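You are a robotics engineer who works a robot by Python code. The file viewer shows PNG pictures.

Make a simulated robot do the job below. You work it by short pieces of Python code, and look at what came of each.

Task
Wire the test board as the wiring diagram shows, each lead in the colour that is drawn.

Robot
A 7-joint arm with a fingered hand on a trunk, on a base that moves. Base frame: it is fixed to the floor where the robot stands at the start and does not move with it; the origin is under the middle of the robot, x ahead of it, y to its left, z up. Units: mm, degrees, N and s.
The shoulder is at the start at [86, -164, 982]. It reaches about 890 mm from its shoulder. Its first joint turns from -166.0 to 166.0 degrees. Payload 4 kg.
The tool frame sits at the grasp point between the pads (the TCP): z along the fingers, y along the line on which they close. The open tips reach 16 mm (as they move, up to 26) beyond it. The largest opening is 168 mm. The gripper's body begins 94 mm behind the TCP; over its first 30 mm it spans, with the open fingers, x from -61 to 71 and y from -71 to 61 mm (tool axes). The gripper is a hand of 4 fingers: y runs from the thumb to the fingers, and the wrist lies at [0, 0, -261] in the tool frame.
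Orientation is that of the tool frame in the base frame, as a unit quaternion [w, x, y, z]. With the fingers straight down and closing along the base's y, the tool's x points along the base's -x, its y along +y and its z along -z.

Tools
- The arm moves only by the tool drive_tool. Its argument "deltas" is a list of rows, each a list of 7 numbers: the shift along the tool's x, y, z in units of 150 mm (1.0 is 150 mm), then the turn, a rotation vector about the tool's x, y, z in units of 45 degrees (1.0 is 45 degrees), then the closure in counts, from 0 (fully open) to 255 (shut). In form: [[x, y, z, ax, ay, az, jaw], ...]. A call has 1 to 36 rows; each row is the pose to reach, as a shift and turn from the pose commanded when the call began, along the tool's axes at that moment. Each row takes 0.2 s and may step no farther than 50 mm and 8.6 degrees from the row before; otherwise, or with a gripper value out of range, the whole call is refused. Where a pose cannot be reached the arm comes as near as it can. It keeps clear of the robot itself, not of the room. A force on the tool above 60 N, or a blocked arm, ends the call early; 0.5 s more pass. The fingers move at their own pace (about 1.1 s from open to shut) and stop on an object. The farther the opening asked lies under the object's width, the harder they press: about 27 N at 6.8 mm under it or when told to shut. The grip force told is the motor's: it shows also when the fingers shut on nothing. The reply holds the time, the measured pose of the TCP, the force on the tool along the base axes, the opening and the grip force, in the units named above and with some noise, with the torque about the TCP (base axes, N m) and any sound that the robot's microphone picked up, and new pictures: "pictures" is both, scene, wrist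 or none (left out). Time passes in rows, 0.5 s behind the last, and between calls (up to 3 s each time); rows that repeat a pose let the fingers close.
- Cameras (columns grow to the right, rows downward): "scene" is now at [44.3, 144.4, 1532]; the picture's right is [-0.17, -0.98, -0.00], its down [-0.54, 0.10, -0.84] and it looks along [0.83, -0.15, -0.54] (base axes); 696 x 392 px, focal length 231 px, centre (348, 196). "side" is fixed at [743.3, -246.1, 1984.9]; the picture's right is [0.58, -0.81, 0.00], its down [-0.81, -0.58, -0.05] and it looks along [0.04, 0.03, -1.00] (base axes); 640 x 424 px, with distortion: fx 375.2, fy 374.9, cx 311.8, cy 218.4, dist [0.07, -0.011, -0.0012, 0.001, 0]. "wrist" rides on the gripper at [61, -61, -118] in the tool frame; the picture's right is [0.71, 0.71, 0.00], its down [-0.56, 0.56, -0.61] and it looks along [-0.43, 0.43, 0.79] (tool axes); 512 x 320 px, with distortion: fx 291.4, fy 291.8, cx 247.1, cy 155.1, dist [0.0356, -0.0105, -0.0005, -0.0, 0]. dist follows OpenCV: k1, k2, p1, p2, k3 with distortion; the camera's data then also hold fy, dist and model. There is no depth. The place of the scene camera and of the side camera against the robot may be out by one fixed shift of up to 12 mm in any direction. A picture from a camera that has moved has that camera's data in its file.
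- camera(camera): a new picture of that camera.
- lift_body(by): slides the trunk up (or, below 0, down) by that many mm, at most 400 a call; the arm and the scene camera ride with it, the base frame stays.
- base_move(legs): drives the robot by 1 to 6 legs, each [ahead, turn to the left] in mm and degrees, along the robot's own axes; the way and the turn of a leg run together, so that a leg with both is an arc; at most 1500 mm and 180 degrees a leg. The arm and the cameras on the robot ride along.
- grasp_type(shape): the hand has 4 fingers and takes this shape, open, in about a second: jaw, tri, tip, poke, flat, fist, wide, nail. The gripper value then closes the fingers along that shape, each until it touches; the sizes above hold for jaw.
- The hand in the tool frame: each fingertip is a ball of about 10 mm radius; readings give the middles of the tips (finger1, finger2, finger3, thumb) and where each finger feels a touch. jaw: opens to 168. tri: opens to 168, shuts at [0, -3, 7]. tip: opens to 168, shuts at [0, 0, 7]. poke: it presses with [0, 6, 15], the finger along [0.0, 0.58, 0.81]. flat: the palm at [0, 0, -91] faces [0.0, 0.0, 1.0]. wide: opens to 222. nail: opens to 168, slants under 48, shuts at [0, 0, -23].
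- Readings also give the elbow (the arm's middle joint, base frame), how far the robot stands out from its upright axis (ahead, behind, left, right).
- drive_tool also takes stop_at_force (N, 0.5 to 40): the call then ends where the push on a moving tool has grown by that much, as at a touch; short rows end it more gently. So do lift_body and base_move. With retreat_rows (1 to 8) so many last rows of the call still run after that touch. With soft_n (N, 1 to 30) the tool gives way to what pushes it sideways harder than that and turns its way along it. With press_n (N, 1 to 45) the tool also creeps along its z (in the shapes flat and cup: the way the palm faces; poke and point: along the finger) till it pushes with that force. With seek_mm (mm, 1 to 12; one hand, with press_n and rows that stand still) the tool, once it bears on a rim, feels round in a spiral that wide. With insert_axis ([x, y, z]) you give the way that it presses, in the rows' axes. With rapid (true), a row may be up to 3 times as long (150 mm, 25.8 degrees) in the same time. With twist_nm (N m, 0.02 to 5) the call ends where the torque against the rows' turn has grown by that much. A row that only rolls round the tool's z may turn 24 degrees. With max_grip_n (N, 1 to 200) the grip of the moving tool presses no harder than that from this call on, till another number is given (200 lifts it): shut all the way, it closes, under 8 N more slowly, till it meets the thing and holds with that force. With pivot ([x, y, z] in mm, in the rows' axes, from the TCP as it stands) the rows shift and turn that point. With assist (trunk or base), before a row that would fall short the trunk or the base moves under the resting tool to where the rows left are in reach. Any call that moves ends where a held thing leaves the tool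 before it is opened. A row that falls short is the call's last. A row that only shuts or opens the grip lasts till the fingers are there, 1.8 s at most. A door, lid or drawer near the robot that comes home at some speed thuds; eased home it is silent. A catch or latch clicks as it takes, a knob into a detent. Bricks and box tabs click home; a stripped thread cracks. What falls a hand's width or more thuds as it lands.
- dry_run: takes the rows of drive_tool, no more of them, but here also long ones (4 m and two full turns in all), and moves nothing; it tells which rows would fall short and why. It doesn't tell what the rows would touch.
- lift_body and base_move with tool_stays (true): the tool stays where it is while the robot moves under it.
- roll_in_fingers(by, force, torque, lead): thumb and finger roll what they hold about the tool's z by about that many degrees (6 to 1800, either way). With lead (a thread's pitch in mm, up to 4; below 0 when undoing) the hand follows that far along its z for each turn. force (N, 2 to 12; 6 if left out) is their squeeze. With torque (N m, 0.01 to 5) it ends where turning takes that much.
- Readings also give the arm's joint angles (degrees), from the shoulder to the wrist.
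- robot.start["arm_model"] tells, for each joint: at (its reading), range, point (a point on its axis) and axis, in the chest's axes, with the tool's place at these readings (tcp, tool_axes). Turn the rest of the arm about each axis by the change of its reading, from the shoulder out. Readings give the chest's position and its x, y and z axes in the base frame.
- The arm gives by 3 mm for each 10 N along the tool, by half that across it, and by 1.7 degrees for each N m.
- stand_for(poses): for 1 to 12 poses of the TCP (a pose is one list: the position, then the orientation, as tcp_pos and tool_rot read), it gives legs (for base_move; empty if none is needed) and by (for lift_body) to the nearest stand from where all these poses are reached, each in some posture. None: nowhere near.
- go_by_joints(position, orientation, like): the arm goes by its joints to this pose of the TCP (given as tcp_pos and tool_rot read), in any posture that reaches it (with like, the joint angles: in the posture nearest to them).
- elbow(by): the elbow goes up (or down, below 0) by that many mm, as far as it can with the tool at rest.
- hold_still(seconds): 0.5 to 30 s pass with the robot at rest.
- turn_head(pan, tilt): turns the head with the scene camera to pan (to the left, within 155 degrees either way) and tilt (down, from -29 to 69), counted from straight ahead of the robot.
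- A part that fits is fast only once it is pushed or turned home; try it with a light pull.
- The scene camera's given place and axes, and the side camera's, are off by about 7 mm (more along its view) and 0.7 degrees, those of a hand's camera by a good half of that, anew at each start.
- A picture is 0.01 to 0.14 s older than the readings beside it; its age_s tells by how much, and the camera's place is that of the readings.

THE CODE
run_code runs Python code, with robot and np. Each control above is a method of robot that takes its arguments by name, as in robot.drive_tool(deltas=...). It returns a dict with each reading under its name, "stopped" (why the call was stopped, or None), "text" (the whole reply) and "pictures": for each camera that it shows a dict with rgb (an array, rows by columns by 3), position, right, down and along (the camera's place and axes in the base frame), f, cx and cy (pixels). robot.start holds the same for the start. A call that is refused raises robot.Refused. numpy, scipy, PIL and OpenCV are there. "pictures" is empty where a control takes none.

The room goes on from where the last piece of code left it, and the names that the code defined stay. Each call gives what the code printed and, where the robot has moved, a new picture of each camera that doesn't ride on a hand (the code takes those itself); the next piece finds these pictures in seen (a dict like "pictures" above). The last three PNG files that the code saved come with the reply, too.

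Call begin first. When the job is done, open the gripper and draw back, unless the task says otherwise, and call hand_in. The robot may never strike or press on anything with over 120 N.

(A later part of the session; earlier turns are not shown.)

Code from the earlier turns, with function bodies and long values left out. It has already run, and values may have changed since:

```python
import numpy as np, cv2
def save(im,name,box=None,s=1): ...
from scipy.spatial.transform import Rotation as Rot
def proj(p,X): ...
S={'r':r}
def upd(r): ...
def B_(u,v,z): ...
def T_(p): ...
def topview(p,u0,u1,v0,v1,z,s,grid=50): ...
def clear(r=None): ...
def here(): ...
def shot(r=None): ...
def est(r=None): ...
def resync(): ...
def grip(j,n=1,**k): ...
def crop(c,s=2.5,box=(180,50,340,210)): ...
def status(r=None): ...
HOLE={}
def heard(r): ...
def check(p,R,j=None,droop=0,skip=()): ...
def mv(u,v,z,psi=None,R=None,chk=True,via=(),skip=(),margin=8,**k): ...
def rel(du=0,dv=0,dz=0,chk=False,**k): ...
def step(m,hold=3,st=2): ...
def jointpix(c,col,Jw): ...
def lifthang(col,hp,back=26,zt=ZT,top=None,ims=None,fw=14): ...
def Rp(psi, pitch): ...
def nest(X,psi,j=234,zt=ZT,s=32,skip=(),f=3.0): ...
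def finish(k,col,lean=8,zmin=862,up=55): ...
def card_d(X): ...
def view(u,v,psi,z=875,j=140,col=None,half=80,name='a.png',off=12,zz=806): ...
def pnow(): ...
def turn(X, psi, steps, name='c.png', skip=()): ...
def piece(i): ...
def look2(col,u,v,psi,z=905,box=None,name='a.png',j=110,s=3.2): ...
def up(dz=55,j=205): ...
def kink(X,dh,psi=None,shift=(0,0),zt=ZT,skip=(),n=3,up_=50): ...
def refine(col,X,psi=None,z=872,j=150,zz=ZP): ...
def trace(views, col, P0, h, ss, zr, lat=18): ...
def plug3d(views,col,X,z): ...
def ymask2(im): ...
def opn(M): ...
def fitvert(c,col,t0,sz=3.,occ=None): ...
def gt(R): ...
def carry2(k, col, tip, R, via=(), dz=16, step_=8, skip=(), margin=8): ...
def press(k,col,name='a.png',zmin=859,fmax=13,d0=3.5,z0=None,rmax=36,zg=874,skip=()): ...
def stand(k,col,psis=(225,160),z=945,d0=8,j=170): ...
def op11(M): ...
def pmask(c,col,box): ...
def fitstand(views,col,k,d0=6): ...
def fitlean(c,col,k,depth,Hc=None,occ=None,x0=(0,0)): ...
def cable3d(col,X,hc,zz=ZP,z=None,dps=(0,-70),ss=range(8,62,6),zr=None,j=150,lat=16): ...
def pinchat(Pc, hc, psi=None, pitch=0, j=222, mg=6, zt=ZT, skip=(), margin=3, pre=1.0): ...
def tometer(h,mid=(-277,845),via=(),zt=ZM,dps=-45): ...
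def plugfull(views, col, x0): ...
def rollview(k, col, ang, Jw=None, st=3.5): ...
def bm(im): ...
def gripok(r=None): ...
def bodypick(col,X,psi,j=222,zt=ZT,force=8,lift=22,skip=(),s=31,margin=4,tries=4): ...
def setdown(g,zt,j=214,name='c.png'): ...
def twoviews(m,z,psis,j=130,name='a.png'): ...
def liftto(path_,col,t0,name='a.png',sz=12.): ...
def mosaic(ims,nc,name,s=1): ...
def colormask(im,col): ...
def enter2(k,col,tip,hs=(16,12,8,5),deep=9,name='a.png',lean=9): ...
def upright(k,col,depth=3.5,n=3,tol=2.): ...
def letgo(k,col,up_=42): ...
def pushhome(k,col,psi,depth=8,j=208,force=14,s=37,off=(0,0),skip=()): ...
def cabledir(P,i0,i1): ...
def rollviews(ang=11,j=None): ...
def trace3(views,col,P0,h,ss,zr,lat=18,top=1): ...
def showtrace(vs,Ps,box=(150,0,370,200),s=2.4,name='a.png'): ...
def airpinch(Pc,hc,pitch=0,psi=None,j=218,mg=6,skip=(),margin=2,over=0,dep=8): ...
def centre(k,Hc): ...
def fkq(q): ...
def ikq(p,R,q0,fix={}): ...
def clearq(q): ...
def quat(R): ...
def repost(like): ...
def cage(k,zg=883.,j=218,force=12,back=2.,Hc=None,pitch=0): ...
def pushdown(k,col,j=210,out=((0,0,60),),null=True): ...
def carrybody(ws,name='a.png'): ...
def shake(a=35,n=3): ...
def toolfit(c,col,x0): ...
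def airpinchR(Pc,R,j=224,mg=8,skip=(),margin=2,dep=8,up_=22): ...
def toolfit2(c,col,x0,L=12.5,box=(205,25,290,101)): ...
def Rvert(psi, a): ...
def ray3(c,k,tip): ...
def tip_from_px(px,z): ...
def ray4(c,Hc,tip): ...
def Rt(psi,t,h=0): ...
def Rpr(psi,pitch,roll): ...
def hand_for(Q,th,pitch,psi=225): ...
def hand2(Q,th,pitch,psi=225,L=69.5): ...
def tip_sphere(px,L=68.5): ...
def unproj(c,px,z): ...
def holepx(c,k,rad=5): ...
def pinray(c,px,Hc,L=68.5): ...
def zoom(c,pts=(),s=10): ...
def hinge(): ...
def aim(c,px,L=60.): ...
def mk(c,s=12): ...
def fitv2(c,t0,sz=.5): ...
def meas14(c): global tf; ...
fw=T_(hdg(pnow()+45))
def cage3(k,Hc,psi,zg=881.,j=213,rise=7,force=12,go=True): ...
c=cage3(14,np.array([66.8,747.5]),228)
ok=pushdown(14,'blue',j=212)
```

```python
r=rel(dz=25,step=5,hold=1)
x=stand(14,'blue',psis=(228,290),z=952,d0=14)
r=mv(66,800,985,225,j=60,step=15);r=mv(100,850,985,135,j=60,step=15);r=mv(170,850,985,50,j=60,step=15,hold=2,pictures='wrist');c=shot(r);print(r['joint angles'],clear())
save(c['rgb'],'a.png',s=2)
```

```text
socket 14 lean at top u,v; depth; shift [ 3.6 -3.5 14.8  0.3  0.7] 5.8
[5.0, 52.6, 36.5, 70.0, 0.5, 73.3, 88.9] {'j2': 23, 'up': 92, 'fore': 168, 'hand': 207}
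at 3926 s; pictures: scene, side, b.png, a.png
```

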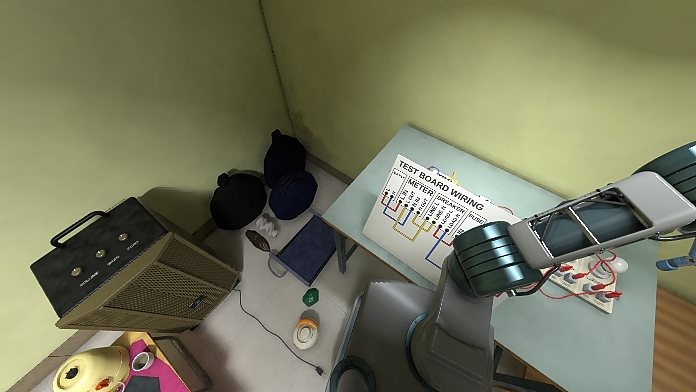

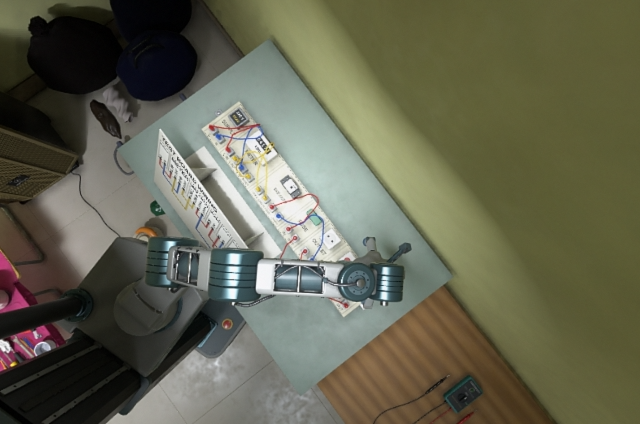

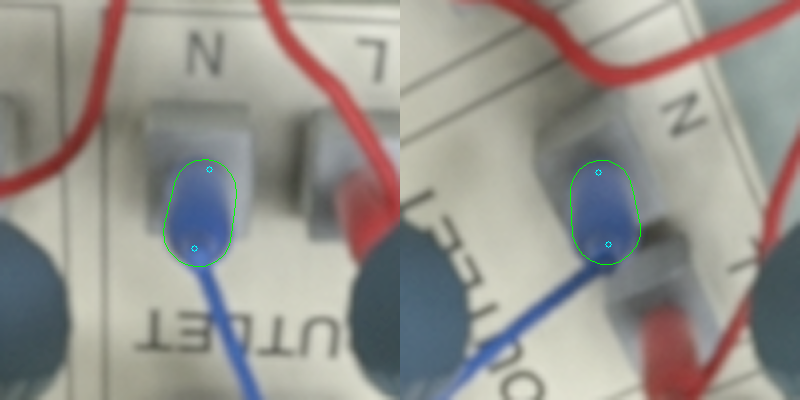

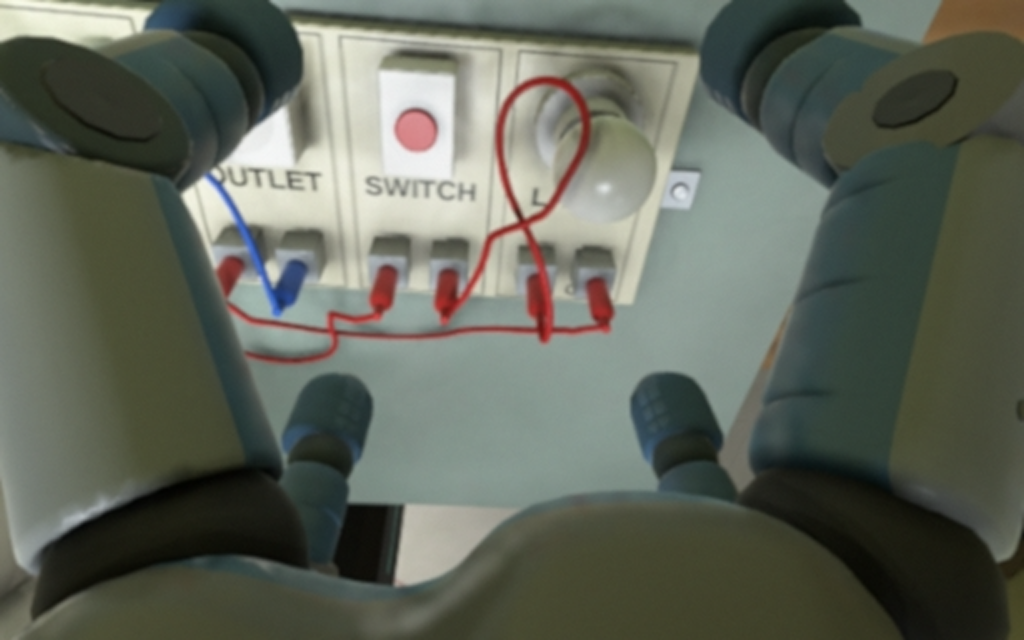

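```python
sv=[c]
for u in (10,-130,-270,-400):
    r=mv(u,850,985,50,j=60,step=20,hold=2,pictures='wrist');sv.append(shot(r));print(r['joint angles'],clear())
def rowcrop(c,ks,s=4):
    uv=proj(c,np.array([B_(*(HOLE[k]+[0,0,12])) for k in ks]));x0=int(max(0,uv[:,0].min()-22));x1=int(min(512,uv[:,0].max()+22));y0=int(uv[:,1].mean()-35)
    return crop(c,s,(x0,y0,x1,y0+70))
mosaic([x['rgb'] for x in sv[1:]],2,'a.png',1.5)
mosaic([rowcrop(sv[4],range(1,5)),rowcrop(sv[3],range(3,9)),rowcrop(sv[2],range(7,12)),rowcrop(sv[1],range(11,15)),rowcrop(sv[0],range(14,19))],2,'b.png')
```

```text
[-13.2, 57.4, 25.5, 87.6, 0.6, 66.7, 102.2] {'j2': 39, 'up': 115, 'fore': 179, 'hand': 141}
[-27.1, 56.4, 22.3, 92.3, 0.6, 65.3, 117.1] {'j2': 60, 'up': 136, 'fore': 180, 'hand': 139}
[-35.8, 47.6, 24.6, 89.0, 0.7, 66.5, 134.5] {'j2': 77, 'up': 149, 'fore': 176, 'hand': 138}
[-39.3, 35.8, 32.9, 75.7, 0.8, 71.5, 149.7] {'j2': 84, 'up': 144, 'fore': 167, 'hand': 139}
at 3934 s; pictures: scene, side, a.png, b.png
```

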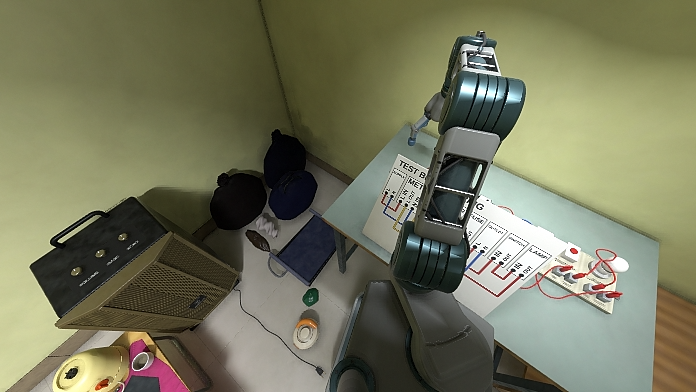

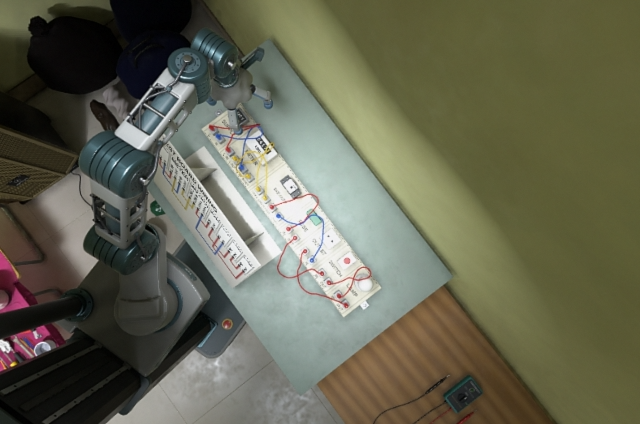

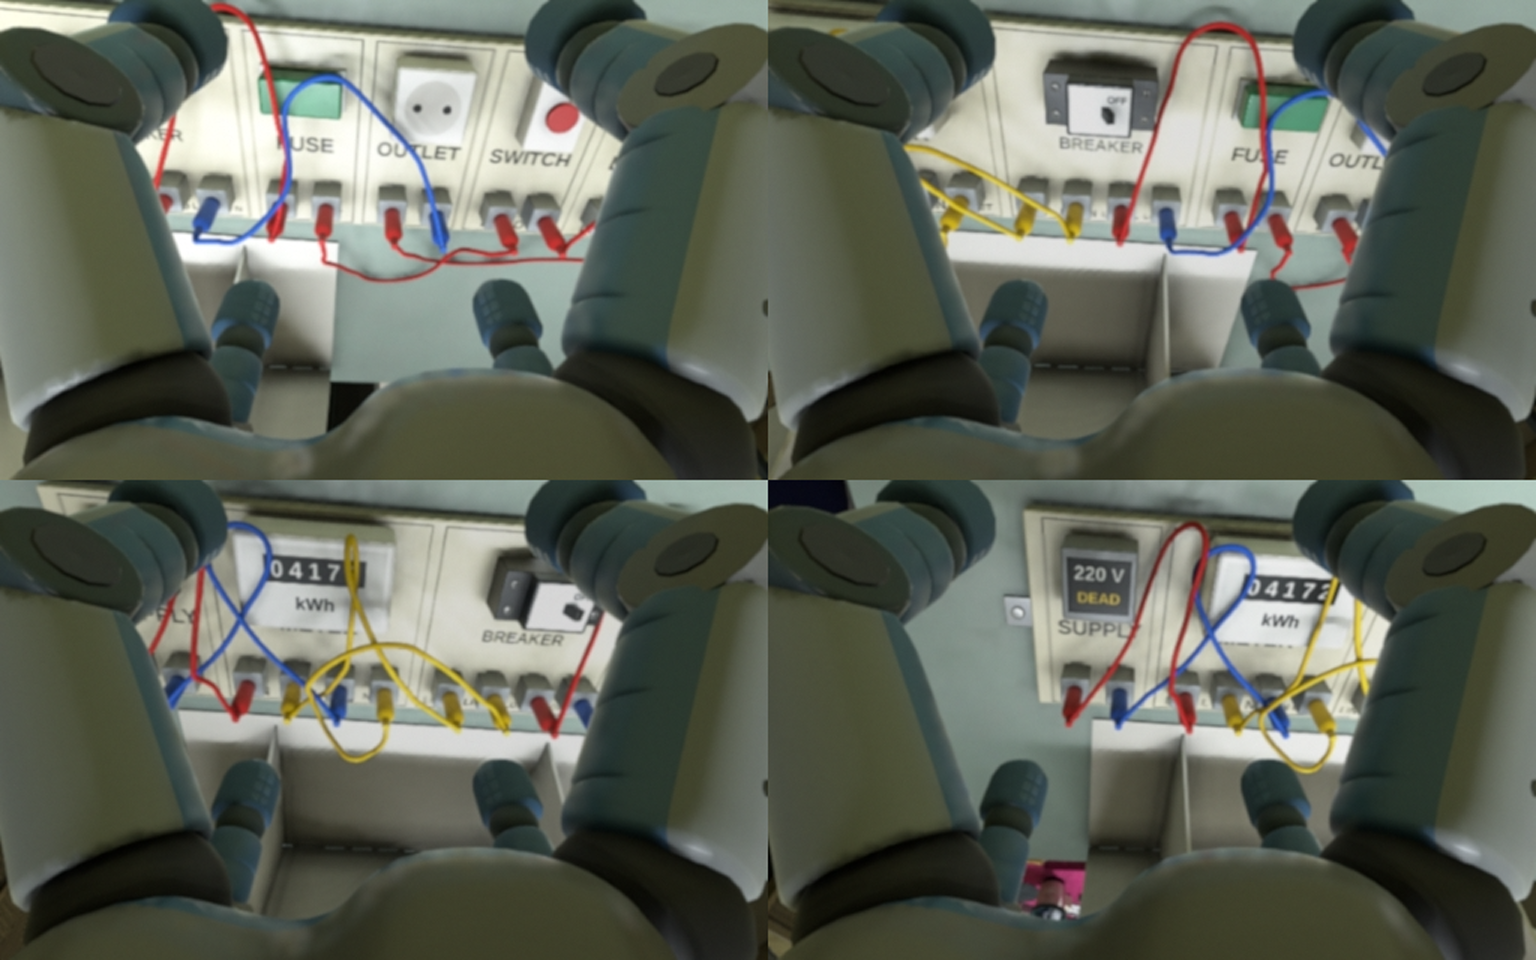

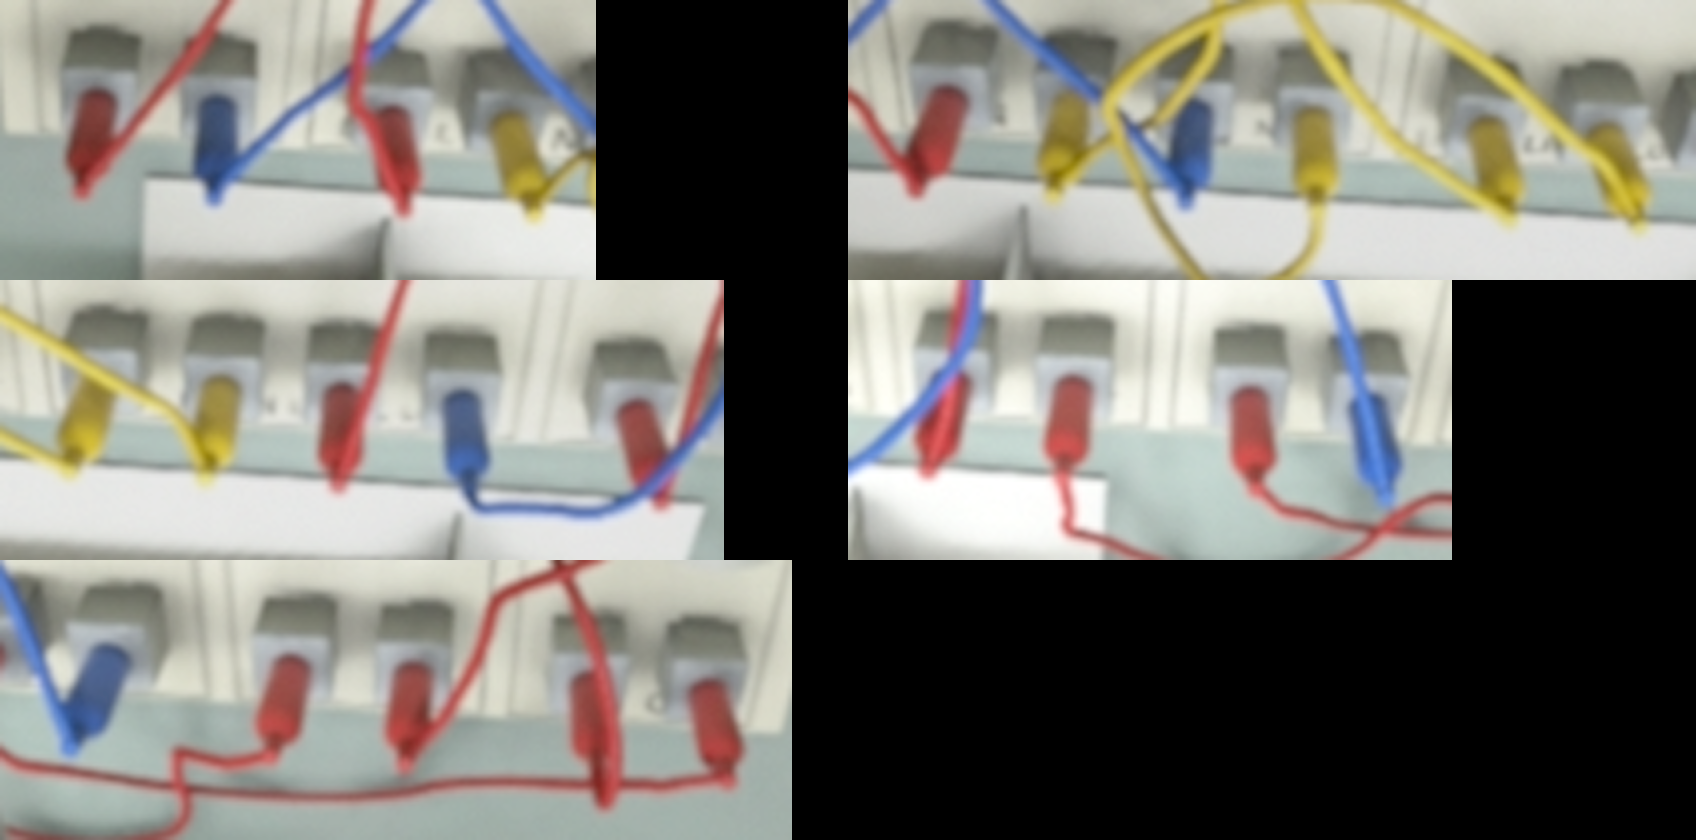

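```python
r=mv(-300,860,1060,130,j=60,step=20);print(clear())
r=mv(-50,860,1090,200,j=0,step=20);print(clear())
r=mv(200,800,1100,225,j=0,step=20);print(clear())
r=mv(330,700,1110,225,j=0,step=20,hold=3);print(clear(),r['joint angles']);status()
sc=robot.camera(camera='scene')['pictures']['scene'];sd=robot.camera(camera='side')['pictures']['side']
s0=robot.start['pictures'].get('side');print(robot.start['pictures'].keys())
if s0 is not None: mosaic([topview(s0,-600,400,440,1080,803,.85,100),topview(sd,-600,400,440,1080,803,.85,100)],2,'b.png')
save(crop(sc,5,(355,140,565,325)),'a.png')
```

```text
{'j2': 58, 'up': 134, 'fore': 214, 'hand': 164}
{'j2': 25, 'up': 101, 'fore': 233, 'hand': 178}
{'j2': 22, 'up': 98, 'fore': 229, 'hand': 223}
{'j2': 40, 'up': 116, 'fore': 255, 'hand': 308} [46.8, 30.1, 21.6, 68.5, -12.9, 89.8, -92.1]
at [ 330.3  698.8 1111.2] gap 167.4 grip 0.0 F [ 0.4 -0.1  0.4] tips [[94, 0, 6], [-1, 94, 7], [-93, 0, 7], [0, -94, 7]] touch None 
dict_keys(['scene', 'wrist', 'side'])
at 3945 s; pictures: scene, side, b.png, a.png
```

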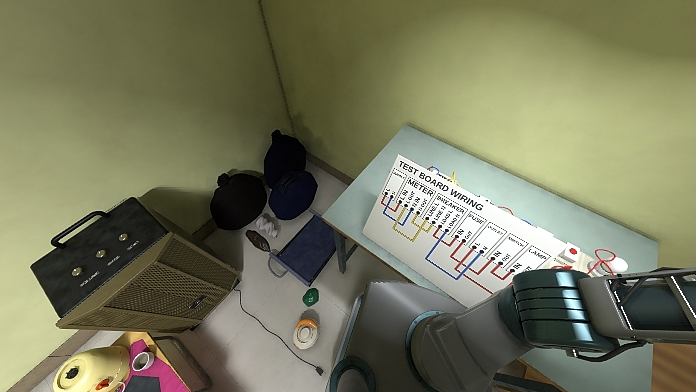

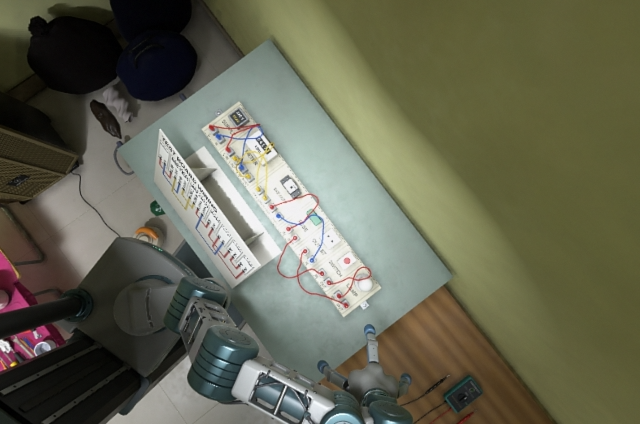

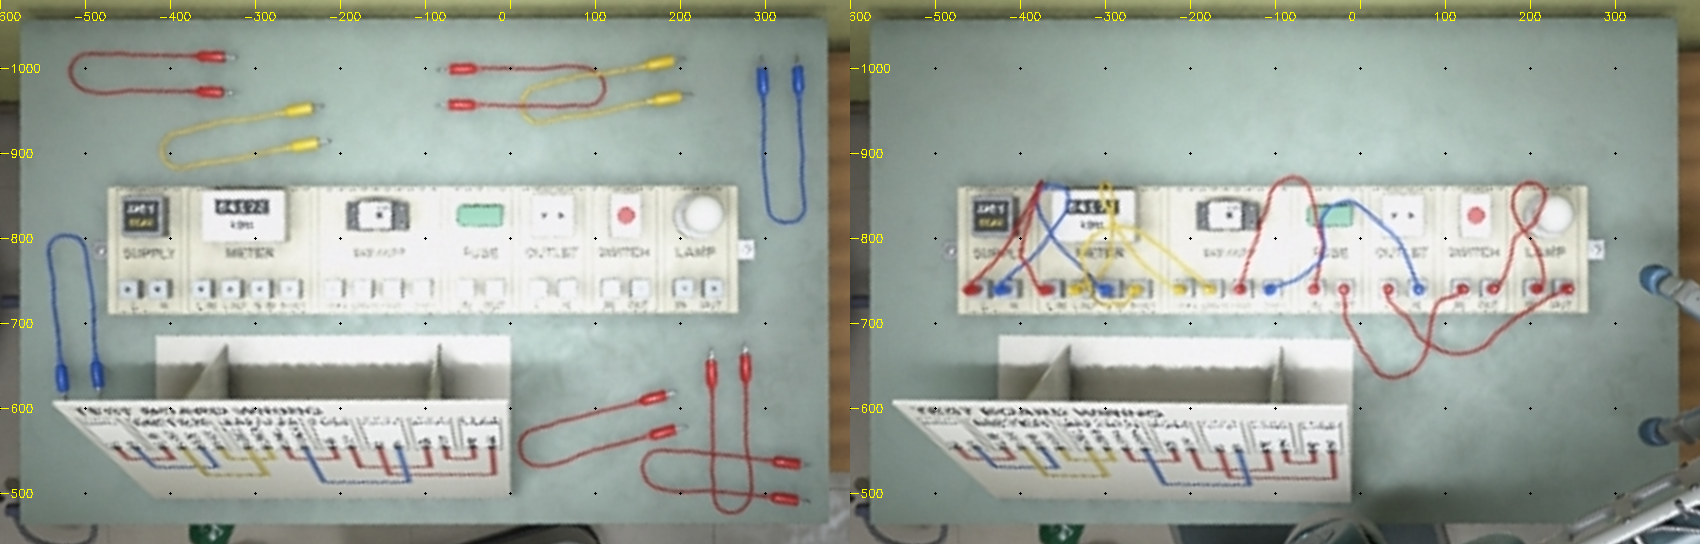

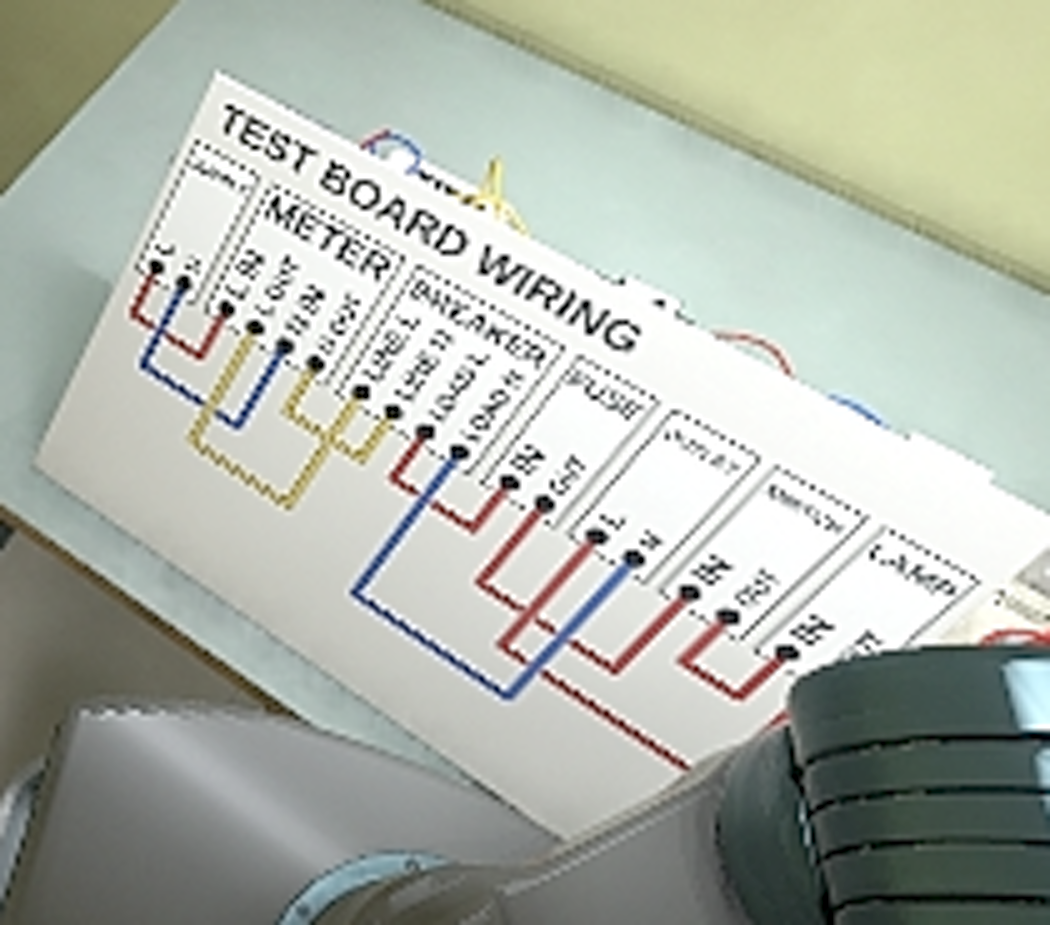

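Request:
hand_in()

```text
Handed in.
```

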